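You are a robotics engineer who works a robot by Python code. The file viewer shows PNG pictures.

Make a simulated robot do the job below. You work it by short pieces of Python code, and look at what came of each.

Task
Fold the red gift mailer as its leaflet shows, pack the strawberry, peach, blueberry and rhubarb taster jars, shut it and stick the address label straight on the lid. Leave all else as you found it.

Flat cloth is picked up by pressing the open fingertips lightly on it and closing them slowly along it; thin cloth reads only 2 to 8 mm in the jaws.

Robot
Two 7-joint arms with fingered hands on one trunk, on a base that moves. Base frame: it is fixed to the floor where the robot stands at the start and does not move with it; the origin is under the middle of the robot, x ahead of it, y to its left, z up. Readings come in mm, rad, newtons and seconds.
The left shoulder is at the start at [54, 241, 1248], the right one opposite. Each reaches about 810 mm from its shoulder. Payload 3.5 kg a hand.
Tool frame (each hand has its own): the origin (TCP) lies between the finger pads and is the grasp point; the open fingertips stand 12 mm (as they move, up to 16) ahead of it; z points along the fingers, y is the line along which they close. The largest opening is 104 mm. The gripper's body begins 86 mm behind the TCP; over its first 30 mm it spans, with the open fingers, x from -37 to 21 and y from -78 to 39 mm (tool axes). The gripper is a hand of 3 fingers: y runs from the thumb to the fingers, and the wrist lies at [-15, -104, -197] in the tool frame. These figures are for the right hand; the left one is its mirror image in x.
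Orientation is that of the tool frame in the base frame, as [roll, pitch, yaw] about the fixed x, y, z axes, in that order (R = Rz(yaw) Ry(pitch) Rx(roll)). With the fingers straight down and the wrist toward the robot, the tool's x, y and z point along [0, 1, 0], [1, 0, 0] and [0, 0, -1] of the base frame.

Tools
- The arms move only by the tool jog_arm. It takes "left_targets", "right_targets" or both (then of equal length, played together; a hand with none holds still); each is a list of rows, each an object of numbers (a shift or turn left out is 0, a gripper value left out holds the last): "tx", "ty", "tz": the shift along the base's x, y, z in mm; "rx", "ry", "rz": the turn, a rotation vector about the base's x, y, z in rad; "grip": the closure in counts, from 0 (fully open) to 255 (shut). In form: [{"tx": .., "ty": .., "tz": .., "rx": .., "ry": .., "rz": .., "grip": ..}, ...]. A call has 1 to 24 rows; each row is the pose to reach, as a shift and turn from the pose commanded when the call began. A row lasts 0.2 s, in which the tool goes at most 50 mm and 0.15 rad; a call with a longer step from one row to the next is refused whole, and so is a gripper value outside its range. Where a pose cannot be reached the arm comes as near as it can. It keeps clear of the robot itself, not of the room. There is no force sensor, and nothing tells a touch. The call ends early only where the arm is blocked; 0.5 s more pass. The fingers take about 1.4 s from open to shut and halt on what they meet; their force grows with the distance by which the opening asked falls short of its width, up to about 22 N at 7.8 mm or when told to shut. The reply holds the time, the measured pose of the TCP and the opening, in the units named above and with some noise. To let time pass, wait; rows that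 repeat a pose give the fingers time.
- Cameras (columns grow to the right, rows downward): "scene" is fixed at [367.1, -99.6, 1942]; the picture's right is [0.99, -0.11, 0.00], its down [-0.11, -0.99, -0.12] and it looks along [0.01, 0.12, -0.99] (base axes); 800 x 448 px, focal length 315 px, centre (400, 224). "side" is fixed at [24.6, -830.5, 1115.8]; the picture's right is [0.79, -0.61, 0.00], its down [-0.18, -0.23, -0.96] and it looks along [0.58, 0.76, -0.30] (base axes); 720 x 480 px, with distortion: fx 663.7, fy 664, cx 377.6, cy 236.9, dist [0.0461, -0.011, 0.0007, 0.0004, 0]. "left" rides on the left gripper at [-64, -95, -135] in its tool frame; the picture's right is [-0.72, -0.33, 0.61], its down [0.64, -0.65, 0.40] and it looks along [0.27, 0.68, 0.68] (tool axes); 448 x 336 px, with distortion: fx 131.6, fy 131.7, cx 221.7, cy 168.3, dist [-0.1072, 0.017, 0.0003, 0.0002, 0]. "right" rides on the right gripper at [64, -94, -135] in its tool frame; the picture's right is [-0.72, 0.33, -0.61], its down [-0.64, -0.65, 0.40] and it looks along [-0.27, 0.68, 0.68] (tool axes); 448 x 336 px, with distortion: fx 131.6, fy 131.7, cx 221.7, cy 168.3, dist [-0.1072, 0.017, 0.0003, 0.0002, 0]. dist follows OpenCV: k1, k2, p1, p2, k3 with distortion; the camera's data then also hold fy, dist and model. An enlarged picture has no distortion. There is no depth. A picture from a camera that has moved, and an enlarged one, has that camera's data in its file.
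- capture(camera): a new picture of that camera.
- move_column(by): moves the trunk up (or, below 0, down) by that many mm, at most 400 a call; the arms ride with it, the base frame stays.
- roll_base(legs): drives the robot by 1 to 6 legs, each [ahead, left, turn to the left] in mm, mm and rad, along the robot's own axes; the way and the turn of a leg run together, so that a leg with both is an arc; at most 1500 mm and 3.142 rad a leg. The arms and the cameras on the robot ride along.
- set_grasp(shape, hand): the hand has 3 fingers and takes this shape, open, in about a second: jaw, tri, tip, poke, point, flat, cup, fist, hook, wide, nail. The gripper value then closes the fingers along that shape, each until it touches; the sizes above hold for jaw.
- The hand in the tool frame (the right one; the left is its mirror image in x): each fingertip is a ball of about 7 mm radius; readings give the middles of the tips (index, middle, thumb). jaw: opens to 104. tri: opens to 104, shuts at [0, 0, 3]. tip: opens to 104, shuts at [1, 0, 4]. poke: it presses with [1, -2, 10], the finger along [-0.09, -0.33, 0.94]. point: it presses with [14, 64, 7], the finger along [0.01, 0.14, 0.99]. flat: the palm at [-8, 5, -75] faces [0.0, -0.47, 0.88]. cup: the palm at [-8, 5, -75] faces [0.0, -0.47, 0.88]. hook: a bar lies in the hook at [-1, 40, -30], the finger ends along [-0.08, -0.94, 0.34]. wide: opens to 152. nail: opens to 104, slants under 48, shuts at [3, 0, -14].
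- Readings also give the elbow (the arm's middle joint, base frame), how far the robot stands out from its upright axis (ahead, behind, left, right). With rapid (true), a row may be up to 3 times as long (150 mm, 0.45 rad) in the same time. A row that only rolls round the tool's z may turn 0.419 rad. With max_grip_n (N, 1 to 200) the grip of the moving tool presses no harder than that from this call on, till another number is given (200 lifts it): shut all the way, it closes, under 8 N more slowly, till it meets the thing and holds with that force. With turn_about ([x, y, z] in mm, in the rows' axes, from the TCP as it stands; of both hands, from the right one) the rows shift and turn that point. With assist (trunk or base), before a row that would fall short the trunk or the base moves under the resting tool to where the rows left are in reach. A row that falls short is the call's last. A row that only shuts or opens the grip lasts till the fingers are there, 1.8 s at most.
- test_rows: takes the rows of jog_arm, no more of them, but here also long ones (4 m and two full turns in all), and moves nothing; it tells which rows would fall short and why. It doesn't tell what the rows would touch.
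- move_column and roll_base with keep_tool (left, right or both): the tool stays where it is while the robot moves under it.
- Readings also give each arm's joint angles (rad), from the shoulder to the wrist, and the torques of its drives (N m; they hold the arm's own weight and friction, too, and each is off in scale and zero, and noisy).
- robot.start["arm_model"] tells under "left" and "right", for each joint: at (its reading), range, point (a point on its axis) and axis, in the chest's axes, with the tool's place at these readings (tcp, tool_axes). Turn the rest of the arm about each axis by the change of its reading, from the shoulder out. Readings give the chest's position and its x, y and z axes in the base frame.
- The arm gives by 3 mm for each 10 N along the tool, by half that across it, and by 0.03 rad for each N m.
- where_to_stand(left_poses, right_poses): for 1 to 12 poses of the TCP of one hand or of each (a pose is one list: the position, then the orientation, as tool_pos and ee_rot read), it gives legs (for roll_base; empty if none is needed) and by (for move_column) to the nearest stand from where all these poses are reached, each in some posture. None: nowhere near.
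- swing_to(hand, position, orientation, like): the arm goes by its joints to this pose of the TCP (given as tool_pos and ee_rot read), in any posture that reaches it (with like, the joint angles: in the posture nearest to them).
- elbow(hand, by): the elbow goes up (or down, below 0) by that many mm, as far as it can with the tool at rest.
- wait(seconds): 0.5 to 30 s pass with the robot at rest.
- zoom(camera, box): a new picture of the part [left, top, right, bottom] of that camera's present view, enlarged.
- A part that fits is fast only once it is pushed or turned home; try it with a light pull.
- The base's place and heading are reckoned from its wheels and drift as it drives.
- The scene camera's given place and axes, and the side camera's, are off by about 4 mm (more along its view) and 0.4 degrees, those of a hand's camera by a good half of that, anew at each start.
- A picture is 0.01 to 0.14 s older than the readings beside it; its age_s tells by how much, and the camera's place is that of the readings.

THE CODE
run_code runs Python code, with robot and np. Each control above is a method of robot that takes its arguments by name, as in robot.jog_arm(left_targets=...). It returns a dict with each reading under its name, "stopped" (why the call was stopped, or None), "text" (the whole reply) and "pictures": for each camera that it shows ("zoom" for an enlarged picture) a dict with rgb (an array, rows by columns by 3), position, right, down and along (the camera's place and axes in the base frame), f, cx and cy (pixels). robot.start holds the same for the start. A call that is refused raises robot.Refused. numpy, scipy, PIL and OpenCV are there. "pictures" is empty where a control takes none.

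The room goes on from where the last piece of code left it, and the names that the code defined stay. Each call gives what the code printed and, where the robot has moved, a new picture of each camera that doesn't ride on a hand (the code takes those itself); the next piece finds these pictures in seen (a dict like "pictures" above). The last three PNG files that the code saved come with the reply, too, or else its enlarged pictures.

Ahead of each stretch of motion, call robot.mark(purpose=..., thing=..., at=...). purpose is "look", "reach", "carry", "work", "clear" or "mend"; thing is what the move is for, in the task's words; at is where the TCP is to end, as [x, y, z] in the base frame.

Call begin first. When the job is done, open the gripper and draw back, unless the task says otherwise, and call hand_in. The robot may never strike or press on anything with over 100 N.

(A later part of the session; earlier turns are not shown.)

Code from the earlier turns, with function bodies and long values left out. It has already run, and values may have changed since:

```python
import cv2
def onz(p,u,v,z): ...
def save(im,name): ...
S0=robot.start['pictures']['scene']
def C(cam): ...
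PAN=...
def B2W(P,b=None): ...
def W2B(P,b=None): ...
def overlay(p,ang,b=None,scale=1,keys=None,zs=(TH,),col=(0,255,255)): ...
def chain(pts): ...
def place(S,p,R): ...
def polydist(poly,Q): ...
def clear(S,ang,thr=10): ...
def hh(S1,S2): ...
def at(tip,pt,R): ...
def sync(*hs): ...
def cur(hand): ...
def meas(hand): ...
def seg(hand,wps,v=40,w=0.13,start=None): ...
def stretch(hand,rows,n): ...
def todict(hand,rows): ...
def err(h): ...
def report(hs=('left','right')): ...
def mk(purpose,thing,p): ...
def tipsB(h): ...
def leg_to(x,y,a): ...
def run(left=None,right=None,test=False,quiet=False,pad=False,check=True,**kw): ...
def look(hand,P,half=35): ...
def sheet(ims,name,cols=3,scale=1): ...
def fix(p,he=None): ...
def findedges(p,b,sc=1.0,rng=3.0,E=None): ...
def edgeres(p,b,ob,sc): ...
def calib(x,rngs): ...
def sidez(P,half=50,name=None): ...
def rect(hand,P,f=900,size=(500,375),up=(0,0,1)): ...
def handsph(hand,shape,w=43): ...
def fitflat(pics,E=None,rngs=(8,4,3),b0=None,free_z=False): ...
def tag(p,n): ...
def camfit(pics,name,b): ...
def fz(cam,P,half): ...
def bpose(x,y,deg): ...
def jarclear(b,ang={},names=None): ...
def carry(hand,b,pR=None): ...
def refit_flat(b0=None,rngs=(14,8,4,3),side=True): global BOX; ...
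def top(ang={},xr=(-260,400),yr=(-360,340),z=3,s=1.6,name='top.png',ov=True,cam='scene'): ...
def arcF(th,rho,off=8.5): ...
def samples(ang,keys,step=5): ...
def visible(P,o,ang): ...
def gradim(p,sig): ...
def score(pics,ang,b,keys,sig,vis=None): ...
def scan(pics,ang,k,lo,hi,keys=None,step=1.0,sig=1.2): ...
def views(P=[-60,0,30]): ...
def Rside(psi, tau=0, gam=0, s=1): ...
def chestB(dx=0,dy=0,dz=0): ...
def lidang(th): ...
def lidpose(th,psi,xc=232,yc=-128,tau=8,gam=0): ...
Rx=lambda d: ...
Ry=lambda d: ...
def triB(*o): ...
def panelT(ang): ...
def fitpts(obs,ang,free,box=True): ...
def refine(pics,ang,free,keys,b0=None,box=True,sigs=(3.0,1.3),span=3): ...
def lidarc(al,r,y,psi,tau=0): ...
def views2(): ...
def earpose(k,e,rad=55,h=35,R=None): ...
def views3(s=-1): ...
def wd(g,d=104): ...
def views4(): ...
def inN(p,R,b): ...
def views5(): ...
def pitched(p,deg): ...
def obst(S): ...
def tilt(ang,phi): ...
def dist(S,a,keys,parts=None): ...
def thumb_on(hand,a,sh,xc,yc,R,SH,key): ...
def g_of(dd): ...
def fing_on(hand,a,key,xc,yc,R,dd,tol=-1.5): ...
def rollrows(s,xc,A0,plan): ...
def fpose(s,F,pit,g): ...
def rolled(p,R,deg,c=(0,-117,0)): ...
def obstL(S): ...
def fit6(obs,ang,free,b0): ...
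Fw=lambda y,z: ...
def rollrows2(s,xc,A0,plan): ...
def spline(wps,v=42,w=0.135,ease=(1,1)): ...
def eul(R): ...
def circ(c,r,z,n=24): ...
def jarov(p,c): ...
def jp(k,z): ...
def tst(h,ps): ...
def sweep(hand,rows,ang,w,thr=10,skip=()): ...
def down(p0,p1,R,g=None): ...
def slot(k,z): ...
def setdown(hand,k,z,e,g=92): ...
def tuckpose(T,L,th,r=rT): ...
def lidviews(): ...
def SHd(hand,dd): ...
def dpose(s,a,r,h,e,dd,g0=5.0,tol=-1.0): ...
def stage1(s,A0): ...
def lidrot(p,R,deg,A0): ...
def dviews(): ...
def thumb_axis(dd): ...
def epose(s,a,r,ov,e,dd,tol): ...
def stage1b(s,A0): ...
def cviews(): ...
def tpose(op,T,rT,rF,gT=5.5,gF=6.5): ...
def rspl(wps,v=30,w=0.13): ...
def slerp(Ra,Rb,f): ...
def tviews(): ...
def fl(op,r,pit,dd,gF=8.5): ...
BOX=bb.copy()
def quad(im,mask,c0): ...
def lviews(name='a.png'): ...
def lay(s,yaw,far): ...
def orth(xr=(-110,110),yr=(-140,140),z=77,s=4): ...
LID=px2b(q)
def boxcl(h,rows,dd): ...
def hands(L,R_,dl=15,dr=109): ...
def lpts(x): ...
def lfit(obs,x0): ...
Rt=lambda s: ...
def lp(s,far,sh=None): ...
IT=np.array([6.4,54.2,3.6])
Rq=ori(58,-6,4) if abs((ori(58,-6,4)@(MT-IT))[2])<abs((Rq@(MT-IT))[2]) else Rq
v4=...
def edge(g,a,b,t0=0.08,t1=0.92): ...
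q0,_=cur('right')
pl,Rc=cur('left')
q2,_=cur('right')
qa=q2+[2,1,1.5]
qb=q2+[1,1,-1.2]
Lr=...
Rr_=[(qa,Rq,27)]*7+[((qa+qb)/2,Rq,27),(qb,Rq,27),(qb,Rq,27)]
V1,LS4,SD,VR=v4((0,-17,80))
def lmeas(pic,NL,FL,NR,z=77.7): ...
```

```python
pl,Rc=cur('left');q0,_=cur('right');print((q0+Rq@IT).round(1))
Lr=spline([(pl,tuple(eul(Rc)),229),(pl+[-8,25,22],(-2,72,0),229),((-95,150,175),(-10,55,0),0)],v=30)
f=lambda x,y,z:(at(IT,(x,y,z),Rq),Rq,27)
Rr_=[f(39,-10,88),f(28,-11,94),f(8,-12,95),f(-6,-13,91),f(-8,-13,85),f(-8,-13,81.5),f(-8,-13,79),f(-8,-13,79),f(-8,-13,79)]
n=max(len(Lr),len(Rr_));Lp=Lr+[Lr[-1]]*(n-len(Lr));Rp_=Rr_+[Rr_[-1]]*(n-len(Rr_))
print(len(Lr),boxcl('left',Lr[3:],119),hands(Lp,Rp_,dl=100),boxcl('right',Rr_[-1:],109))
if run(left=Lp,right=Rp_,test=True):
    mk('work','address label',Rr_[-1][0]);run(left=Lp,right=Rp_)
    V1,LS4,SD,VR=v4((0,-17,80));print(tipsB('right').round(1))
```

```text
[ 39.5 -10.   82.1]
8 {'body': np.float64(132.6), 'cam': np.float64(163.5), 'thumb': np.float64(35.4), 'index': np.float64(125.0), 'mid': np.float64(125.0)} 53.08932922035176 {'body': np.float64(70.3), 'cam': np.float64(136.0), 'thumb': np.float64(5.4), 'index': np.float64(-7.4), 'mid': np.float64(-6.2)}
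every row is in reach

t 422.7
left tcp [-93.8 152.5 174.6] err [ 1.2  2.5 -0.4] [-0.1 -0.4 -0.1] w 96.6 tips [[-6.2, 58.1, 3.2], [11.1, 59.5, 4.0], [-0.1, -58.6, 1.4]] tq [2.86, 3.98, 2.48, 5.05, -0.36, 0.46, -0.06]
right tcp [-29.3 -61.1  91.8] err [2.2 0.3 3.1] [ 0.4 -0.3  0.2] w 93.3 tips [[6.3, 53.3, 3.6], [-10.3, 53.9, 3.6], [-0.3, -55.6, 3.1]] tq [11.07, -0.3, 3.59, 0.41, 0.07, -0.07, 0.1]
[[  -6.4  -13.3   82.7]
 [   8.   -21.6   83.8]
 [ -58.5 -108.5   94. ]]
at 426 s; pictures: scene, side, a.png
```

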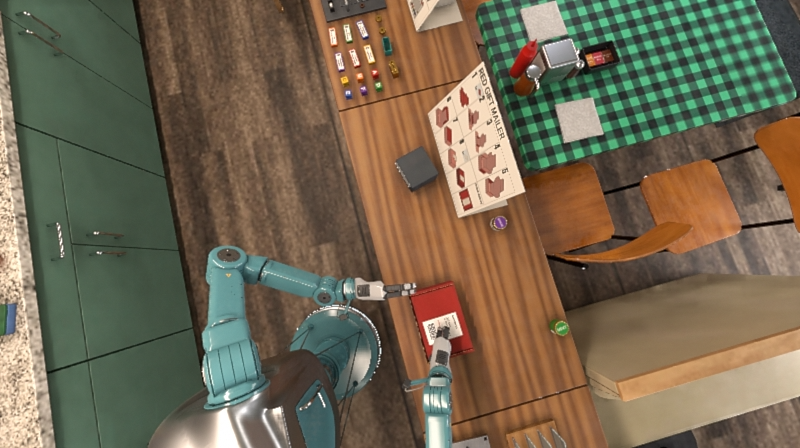

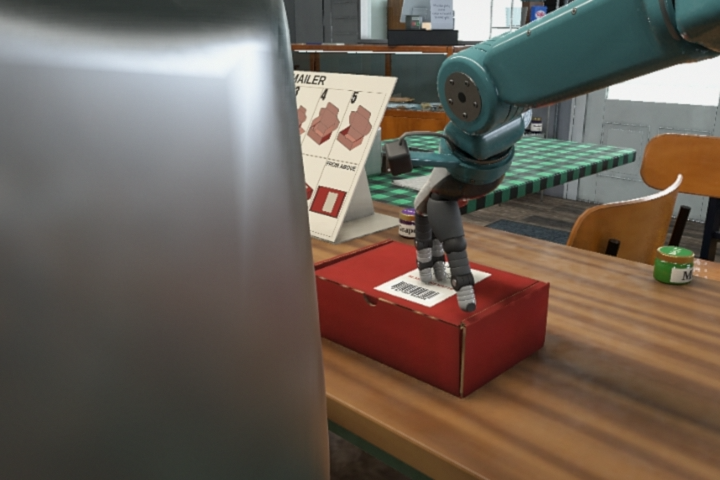

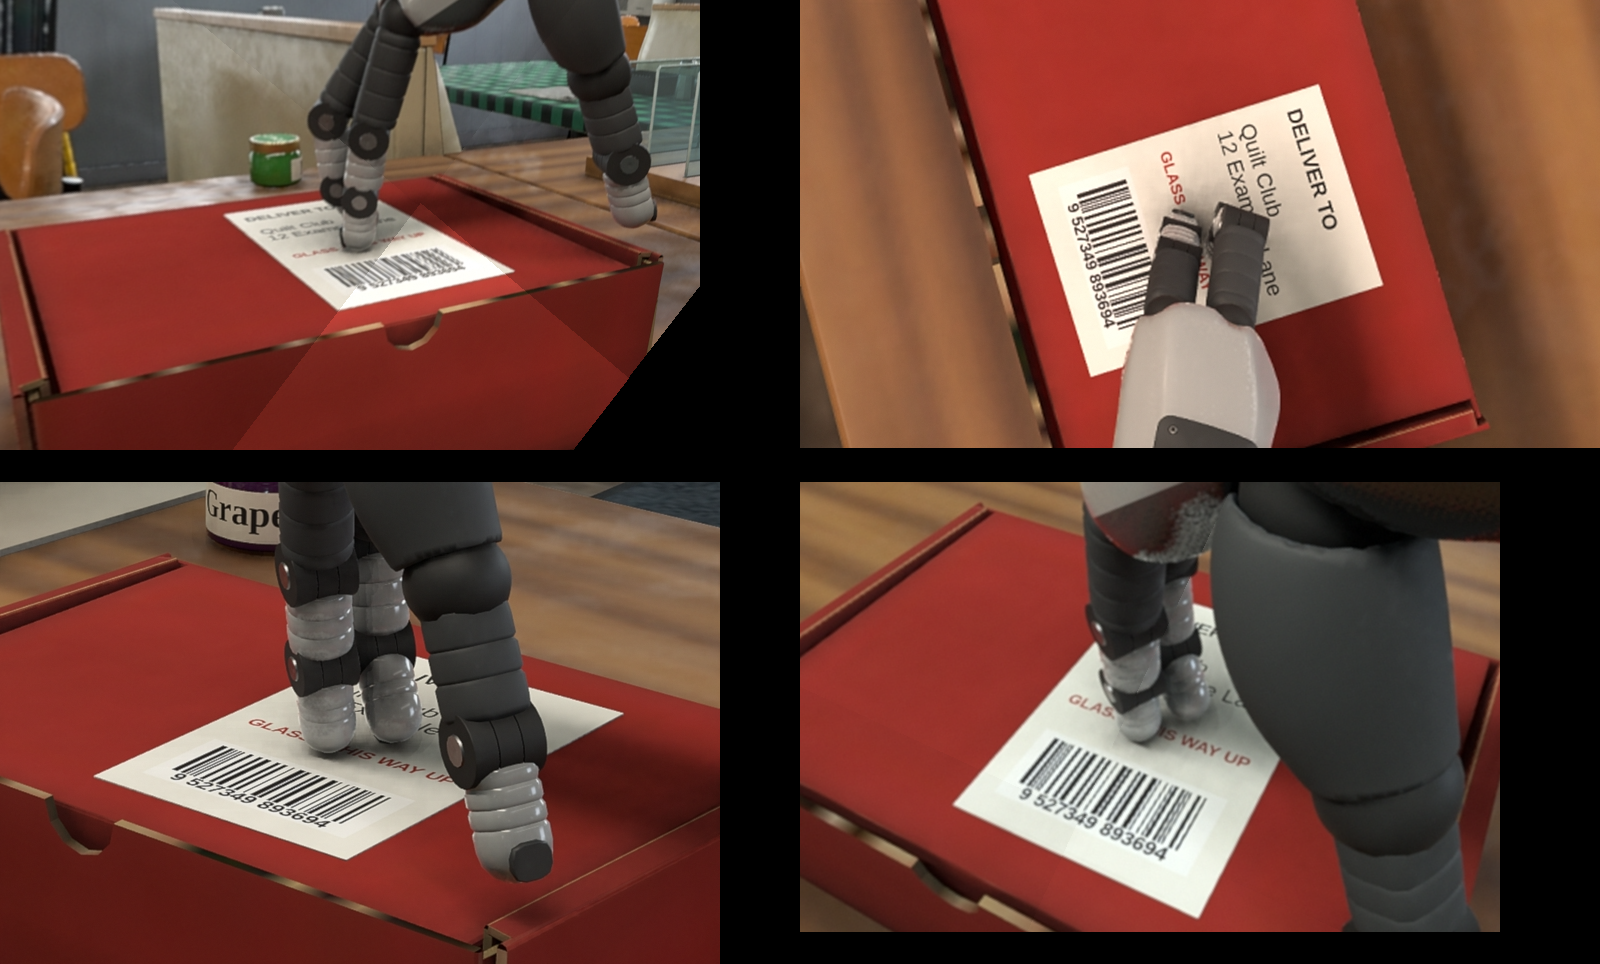

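```python
SDa=SD;lmeas(LS4,(229,175),(519,85),(290,376))
Rr_=[f(-8,-13,81),f(-14,-9,81),f(-24,-3,81),f(-35,4,80.7),f(-45,9,80.5),f(-47,10,79),f(-47,10,77.5),f(-47,10,77.5)]
mk('work','address label',Rr_[-1][0]);run(right=Rr_)
V1,LS4,SD,VR=v4((0,-17,80));print(tipsB('right').round(1))
```

```text
left edge yaw 1.81 y 19.8 | near edge yaw 2.08 x -57.4
t 428.2
right tcp [-70.2 -37.   88.9] err [0.3 1.5 1.7] [ 0.6 -0.5  0.1] w 93.5 tips [[5.8, 54.5, 3.9], [-10.4, 53.9, 3.1], [-0.1, -53.5, 3.2]] tq [9.59, -0.79, 3.13, 1.37, 0.47, -0.13, 0.1]
[[-46.   11.5  79.6]
 [-32.7   2.5  81.6]
 [-98.6 -82.4  90.6]]
at 432 s; pictures: scene, side, a.png
```

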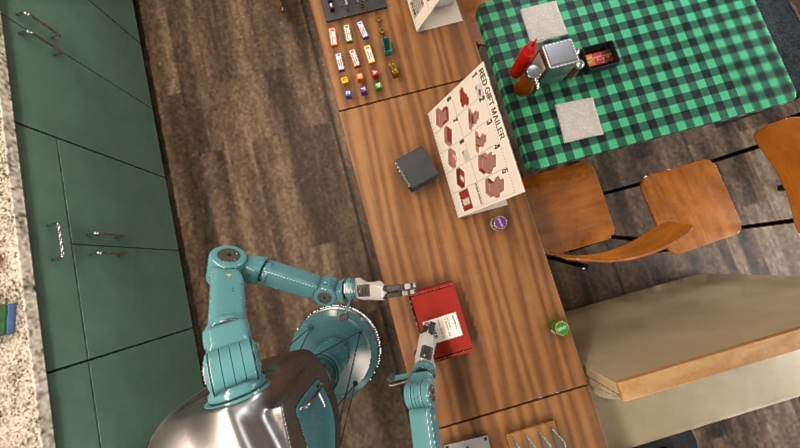

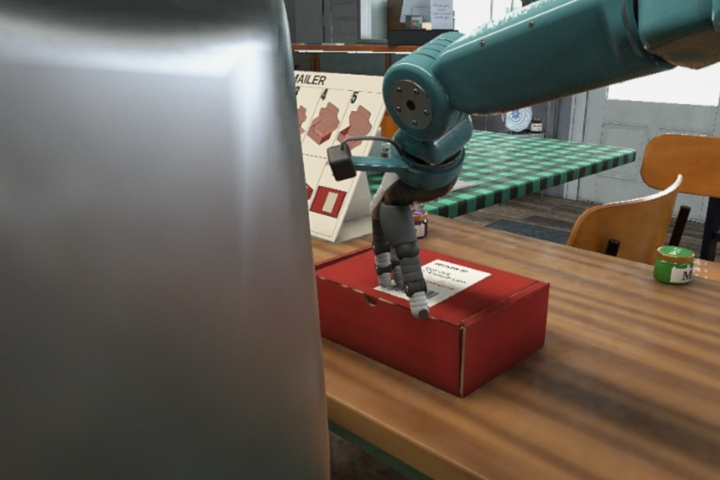

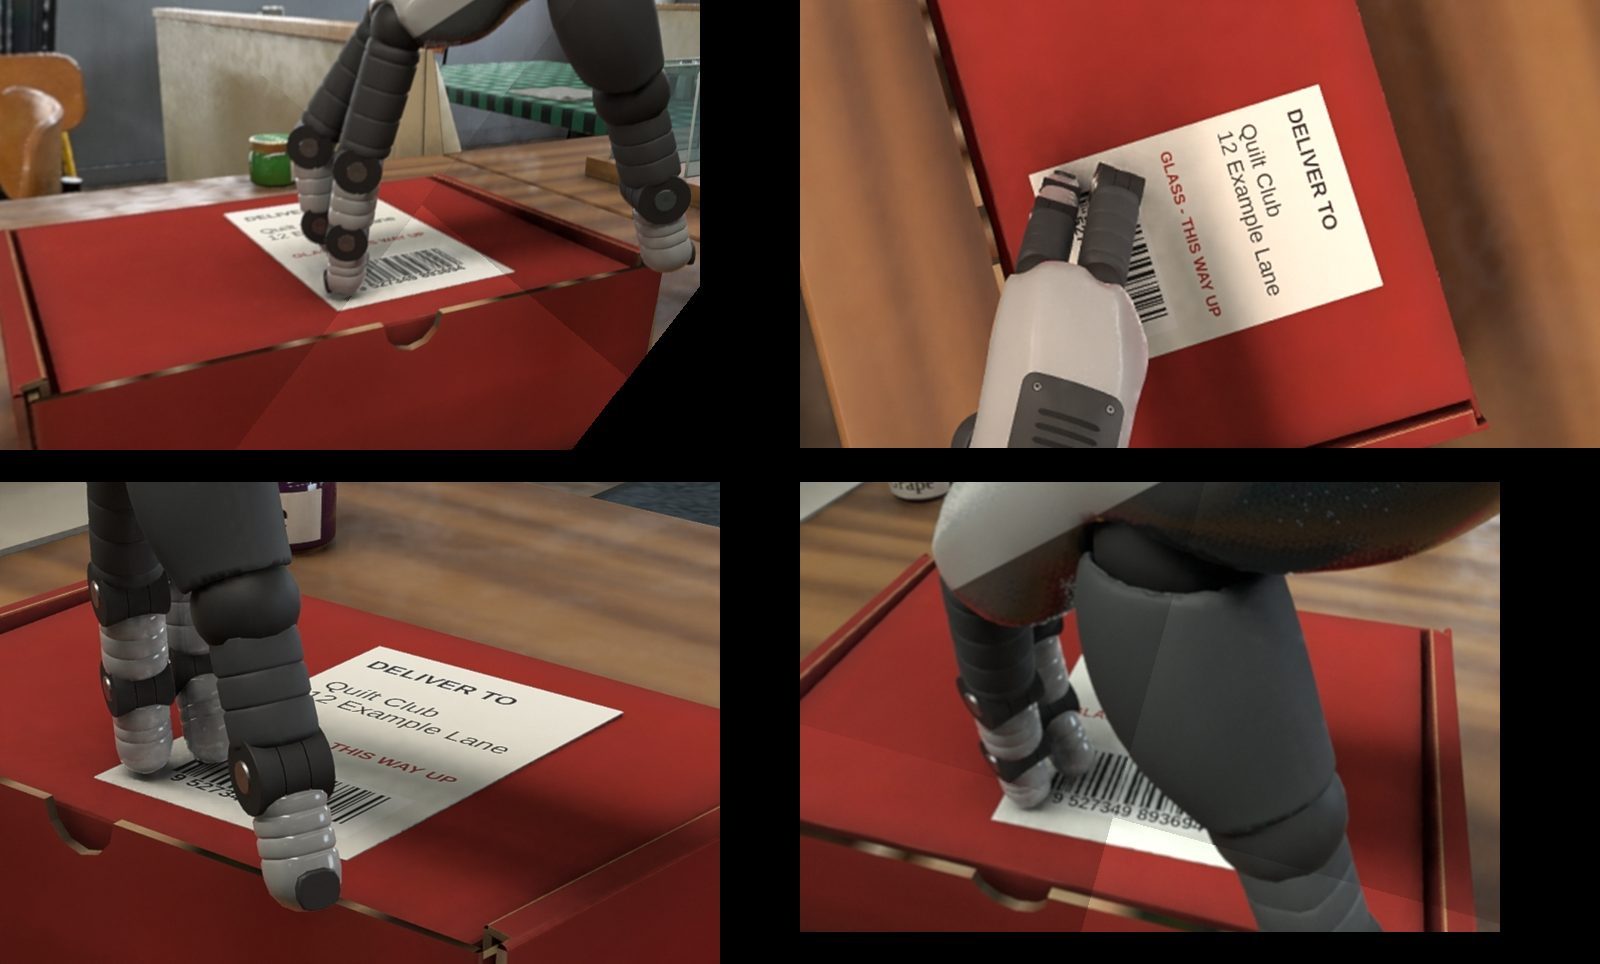

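```python
zc=lambda x:82.6+0.03*x
g_=lambda x,y,d:f(x,y,zc(x)-d)
path=[(-47,7,3),(-47,-7,2.7),(-47,-22,2.7),(-47,-34,3),(-45,-38,4.5),(-36,-38,3),(-19,-38,2.5),(-1,-38,2.5),(17,-38,2.5),(30,-38,3),(33,-35,4.5),(33,-23,2.7),(33,-7,2.5),(33,6,3),(31,10,4.5),(21,10,3),(6,10,2.5),(-9,10,2.5),(-18,10,2.5)]
Rr_=[g_(*w) for w in path]
mk('work','address label',Rr_[-1][0]);run(right=Rr_)
V1,LS4,SD,VR=v4((0,-17,80));print(tipsB('right').round(1))
```

```text
t 436.2
right tcp [-40.2 -36.8  91.3] err [1.3 1.6 2. ] [ 0.6 -0.4 -0.2] w 93.8 tips [[5.8, 54.5, 3.9], [-9.5, 53.9, 3.5], [-0.1, -53.5, 3.2]] tq [10.27, -1.01, 3.11, 0.44, 0.55, -0.39, -0.02]
[[-15.8  11.5  82. ]
 [ -3.2   2.9  83.5]
 [-68.8 -82.1  93. ]]
at 439 s; pictures: scene, side, a.png
```

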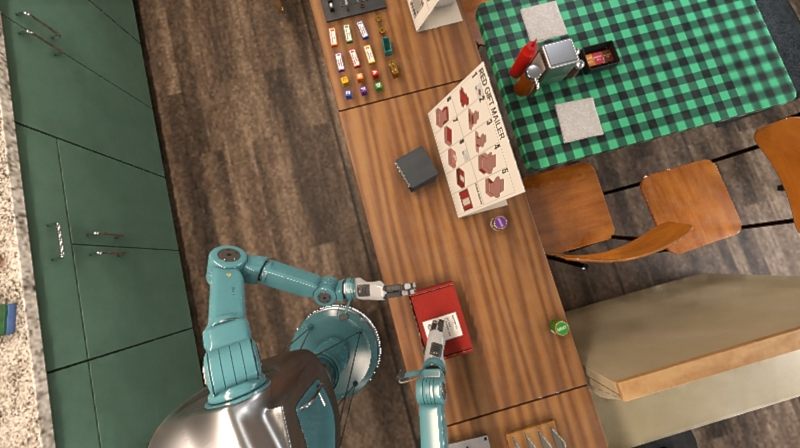

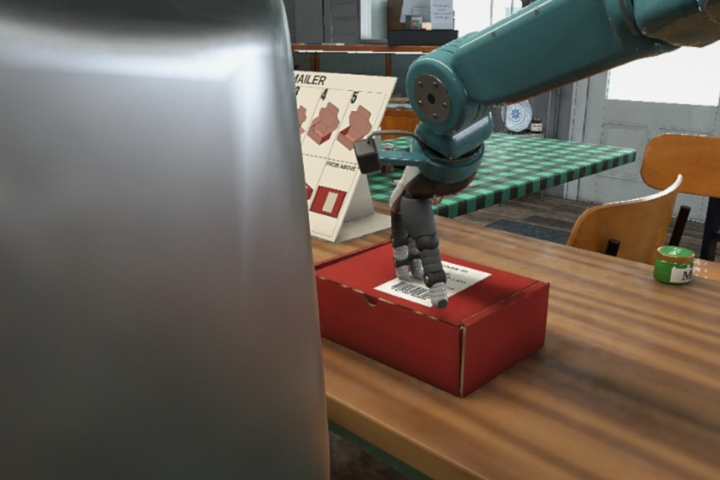

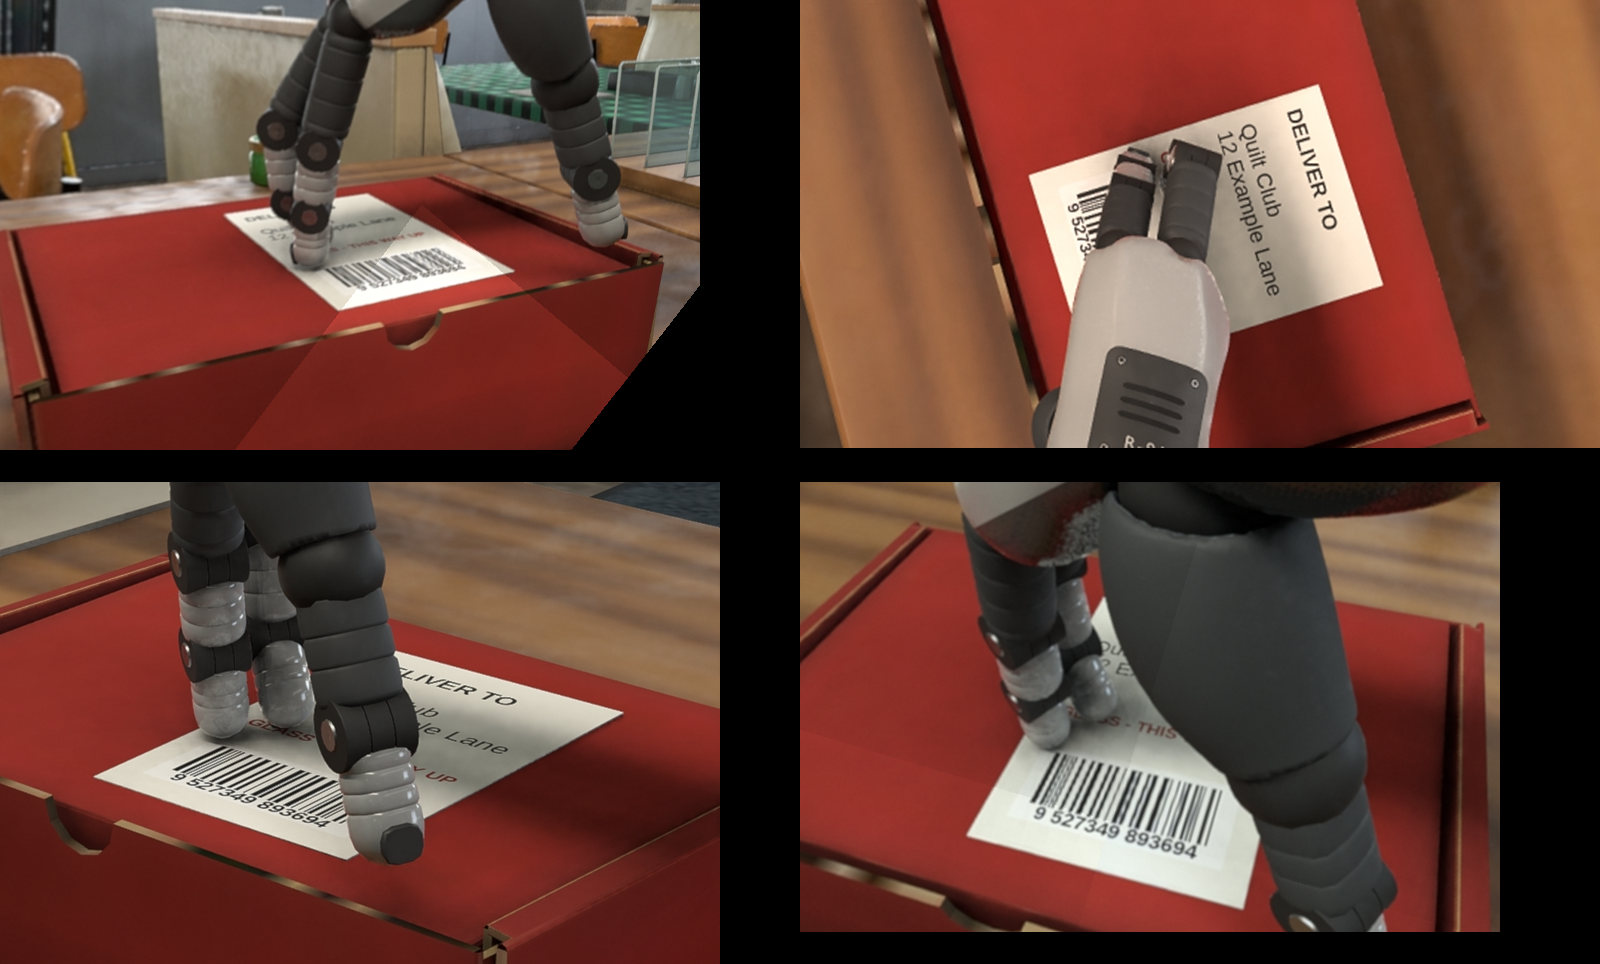

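```python
for k in('T','dl','F','B','Il','Sl','eFl','L'):
    a_=np.array(PAN[k][3]);print(k,a_.min(0),a_.max(0),(a_.max(0)-a_.min(0)).round(1))
S1=fz('side',np.array([-40,-70,70.]),55);S2=fz('side',np.array([-70,20,65.]),45);save(S1['rgb'],'a.png');save(S2['rgb'],'b.png')
V=rect('left',np.array([-30,80,72.]),f=1100,size=(900,560));save(V['rgb'],'c.png')
for nm,o in(('NL',((LS4,229,175),(SD,94,294),(V1,338,310))),('FR',((LS4,583,285),(SD,623,231)))):print(nm,triB(*o))
```

```text
T [301.  -99.7] [369.8  99.7] [ 68.8 199.4]
dl [155.2 105.3] [294.2 170.3] [139.  65.]
F [-152.  -112.5] [-76.5 112.5] [ 75.5 225. ]
B [  76.5 -112.5] [152.  112.5] [ 75.5 225. ]
Il [-73. 198.] [ 73.  274.3] [146.   76.3]
Sl [-77.7 115.5] [ 77.7 191.3] [155.4  75.8]
eFl [-149.3  112.5] [-80. 185.] [69.3 72.5]
L [ 152.  -105.3] [301.  105.3] [149.  210.6]
NL (array([-58.7,  16.9,  72.8]), array([0.4, 1.2, 1.4]))
FR (array([ 57.9, -54.6,  77.8]), array([0.3, 0.3]))
at 444 s; pictures: a.png, b.png, c.png
```

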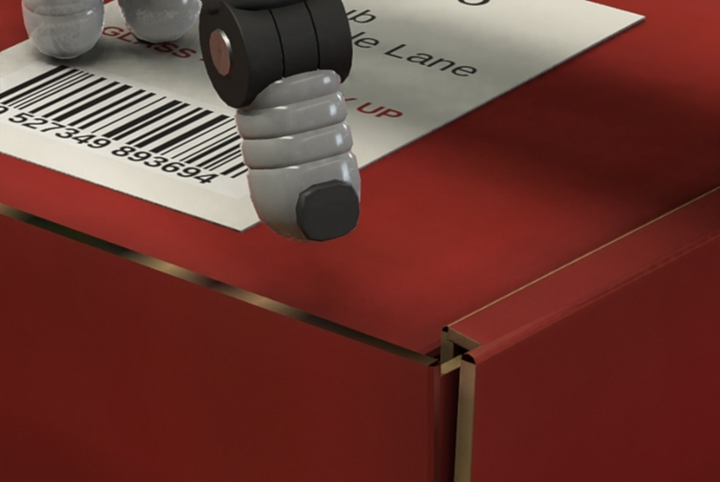

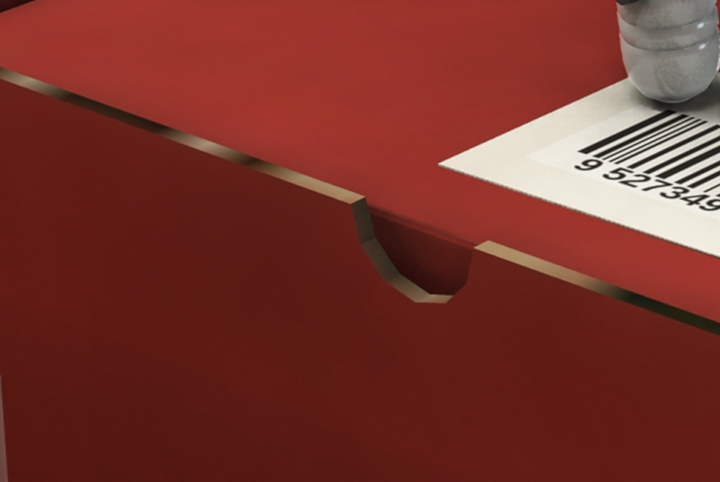

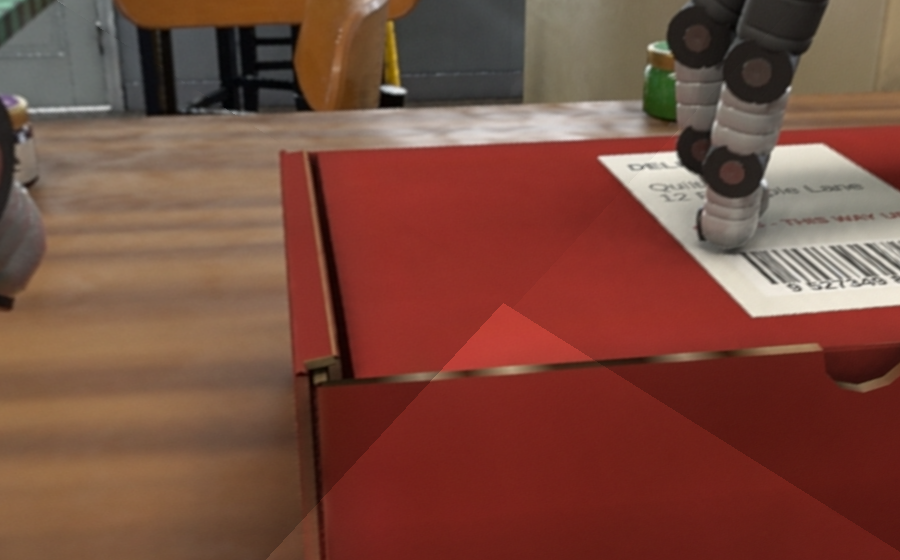

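```python
Rr_=[g_(-16,0,2.5),g_(-10,-10,3),g_(-8,-13,5.5),g_(-8,-13,8),g_(-8,-13,8),g_(-8,-13,8)]
mk('work','address label',Rr_[-1][0]);run(right=Rr_)
print(tipsB('right').round(1))
q0,_=cur('right')
Rb=spline([(q0,(58,-6,-4),27),(q0+[0,0,30],(58,-6,-4),27),(q0+[-45,-70,95],(48,4,-2),0),(q0+[-100,-150,120],(38,14,0),0)],v=36)
print(boxcl('right',Rb[1:],119),len(Rb))
if run(right=Rb,test=True):
    mk('clear','red gift mailer',Rb[-1][0]);run(right=Rb)
    im,px2b,b2px=orth();save(im,'a.png');SD=fz('side',np.array([0,0,50.]),150);save(SD['rgb'],'b.png')
```

```text
t 445.7
right tcp [-31.5 -55.8  90.3] err [-0.   5.6  6.2] [ 1.6 -0.8  0.6] w 95.0 tips [[5.8, 54.5, 3.9], [-10.6, 56.3, 4.9], [-0.1, -53.5, 3.2]] tq [8.68, 3.4, -0.3, -1.36, 0.13, -2.05, 0.05]
[[  -7.7   -7.    82. ]
 [   7.2  -14.1   82. ]
 [ -59.5 -101.5   91. ]]
{'body': np.float64(117.2), 'cam': np.float64(180.7), 'thumb': np.float64(51.2), 'index': np.float64(39.7), 'mid': np.float64(40.8)} 8
every row is in reach

t 448.4
right tcp [-132.2 -211.7  203.6] err [-0.7 -0.3 -0.5] [0.1 0.  0.2] w 97.1 tips [[4.9, 57.6, 3.2], [-10.5, 58.7, 3.2], [0.7, -58.7, 2.9]] tq [9.31, 0.69, 4.97, 1.62, -0.38, 0.17, 0.04]
at 450 s; pictures: scene, side, a.png, b.png
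```

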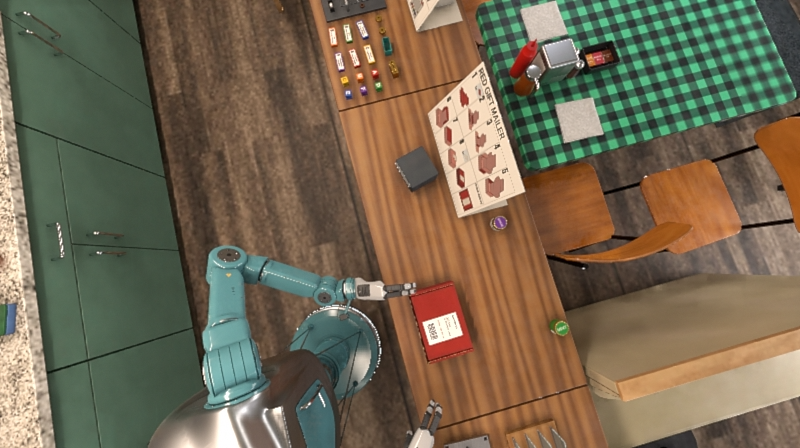

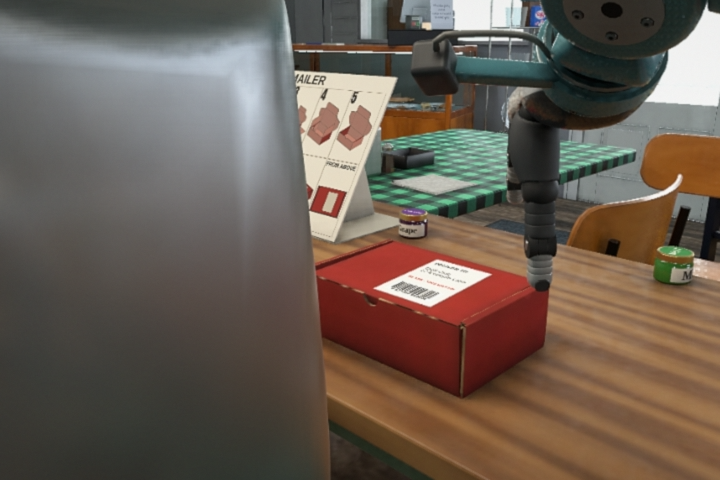

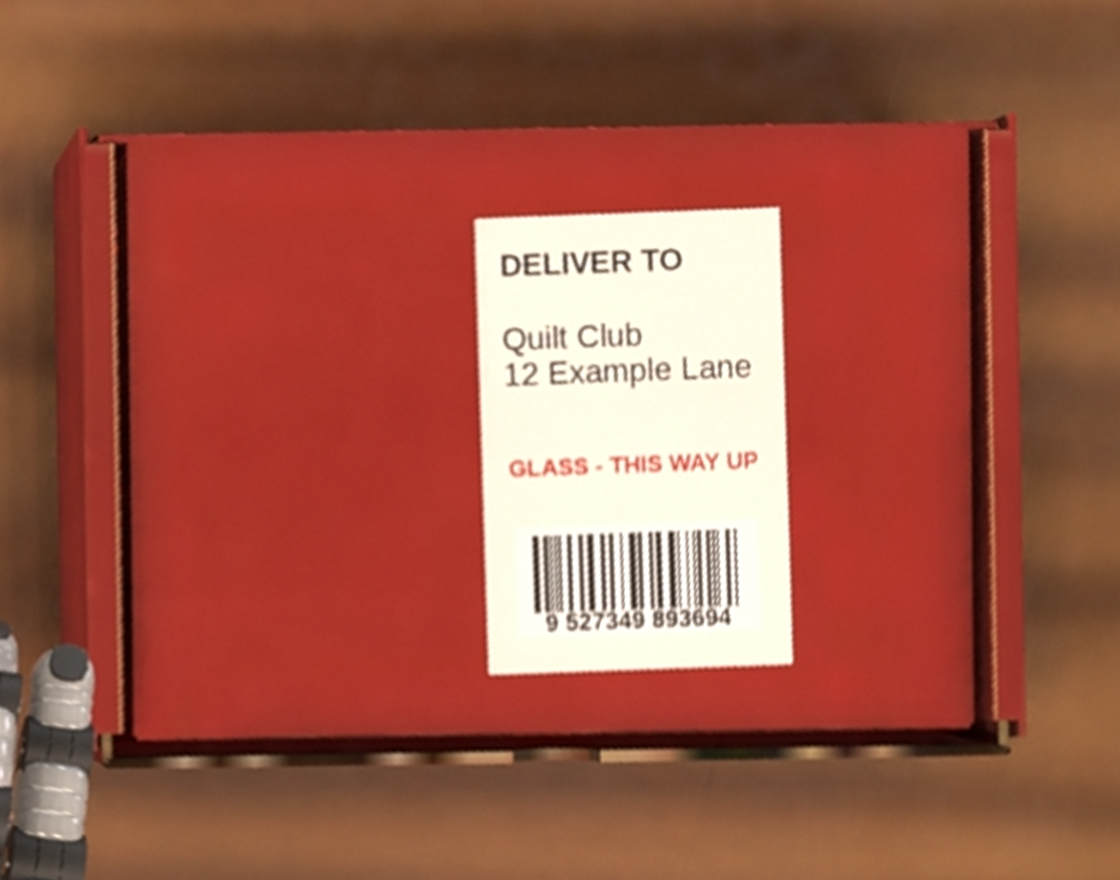

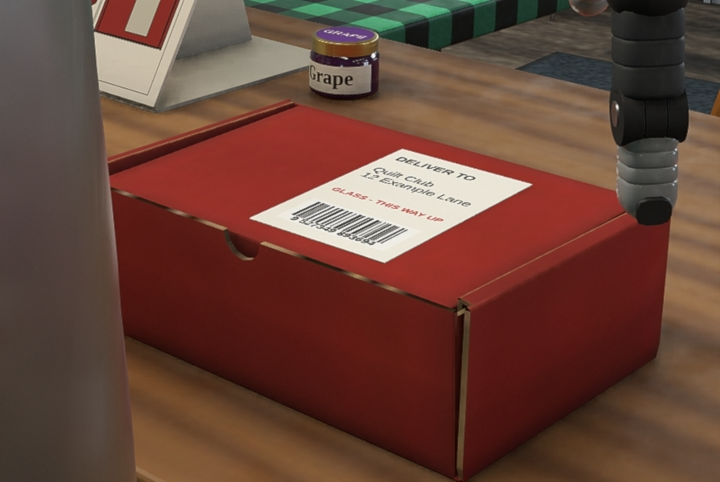

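```python
q=quad(im,im[...,2],[(475,218),(780,207),(793,664),(489,675)]);Lq=px2b(q);e=np.roll(Lq,-1,0)-Lq
print('label centre',Lq.mean(0).round(1),'edge angles',((np.degrees(np.arctan2(e[:,1],e[:,0]))+45)%90-45).round(2),'lid 0.8, centre',LID.mean(0).round(1))
s=C('scene')['rgb'];s0=S0['rgb']
d=np.abs(cv2.GaussianBlur(s,(3,3),0).astype(int)-cv2.GaussianBlur(s0,(3,3),0).astype(int)).max(2);dm=np.dstack([np.clip(d*3,0,255).astype(np.uint8)]*3)
sheet([x[:,300:640] for x in(s0,s,dm)],'a.png',3,scale=1.6)
report()
```

```text
label centre [ -0.2 -18.3] edge angles [2.1  1.7  2.04 1.78] lid 0.8, centre [2.6 2.1]
left tcp [-93.5 152.6 174.4] err [ 1.5  2.6 -0.6] [-0.1 -0.4  0. ] w 96.6 tips [[-6.2, 58.1, 3.2], [11.1, 59.5, 4.0], [-0.1, -58.6, 1.4]] tq [2.43, 4.14, 2.54, 5.12, -0.32, 0.44, -0.01]
right tcp [-132.2 -211.7  203.6] err [-0.7 -0.3 -0.5] [0.1 0.  0.2] w 97.1 tips [[4.9, 57.6, 3.2], [-10.5, 58.7, 3.2], [0.7, -58.7, 2.9]] tq [9.31, 0.69, 4.97, 1.62, -0.38, 0.17, 0.04]
at 452 s; pictures: a.png
```

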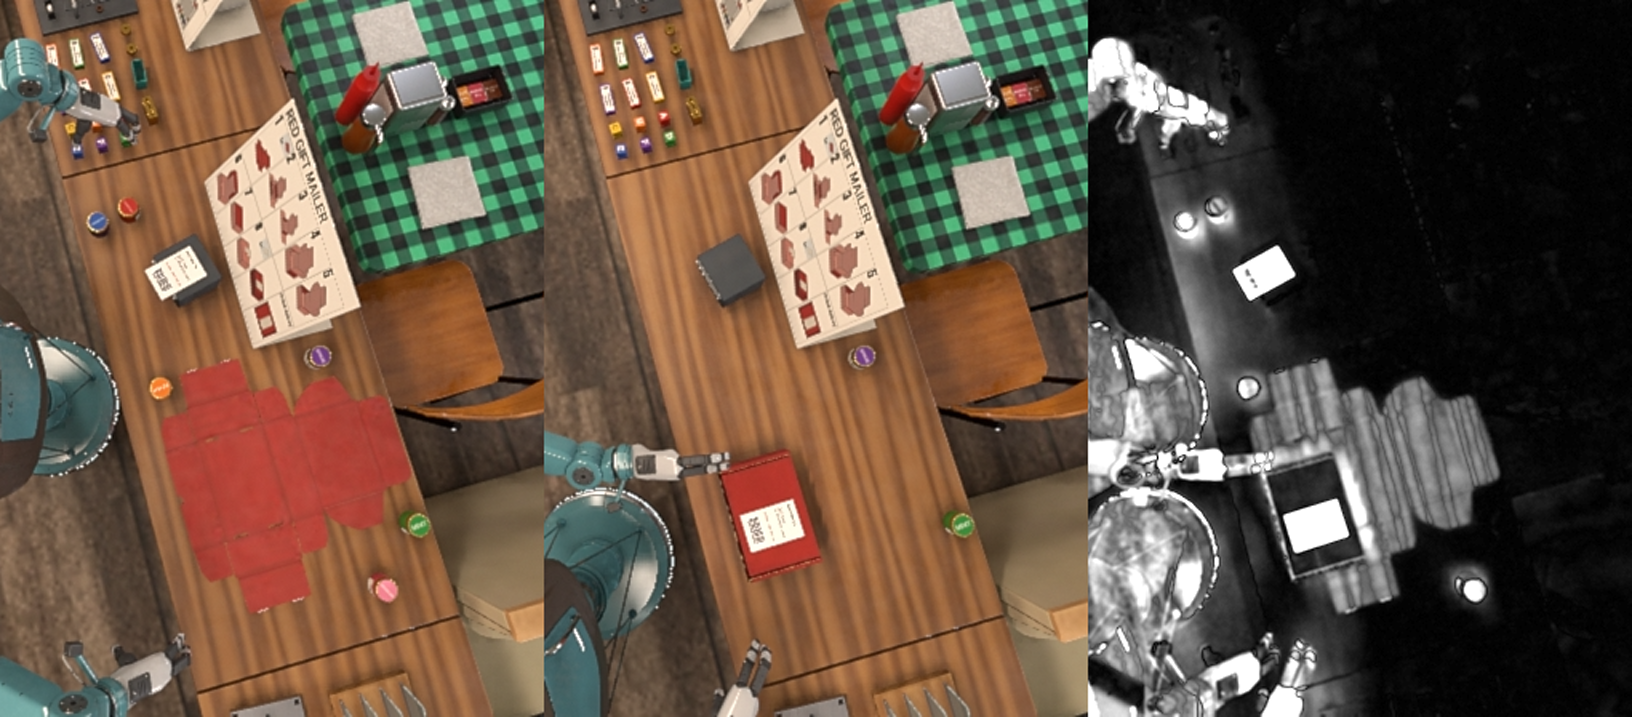

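Request:
hand_in()

```text
Handed in.
```

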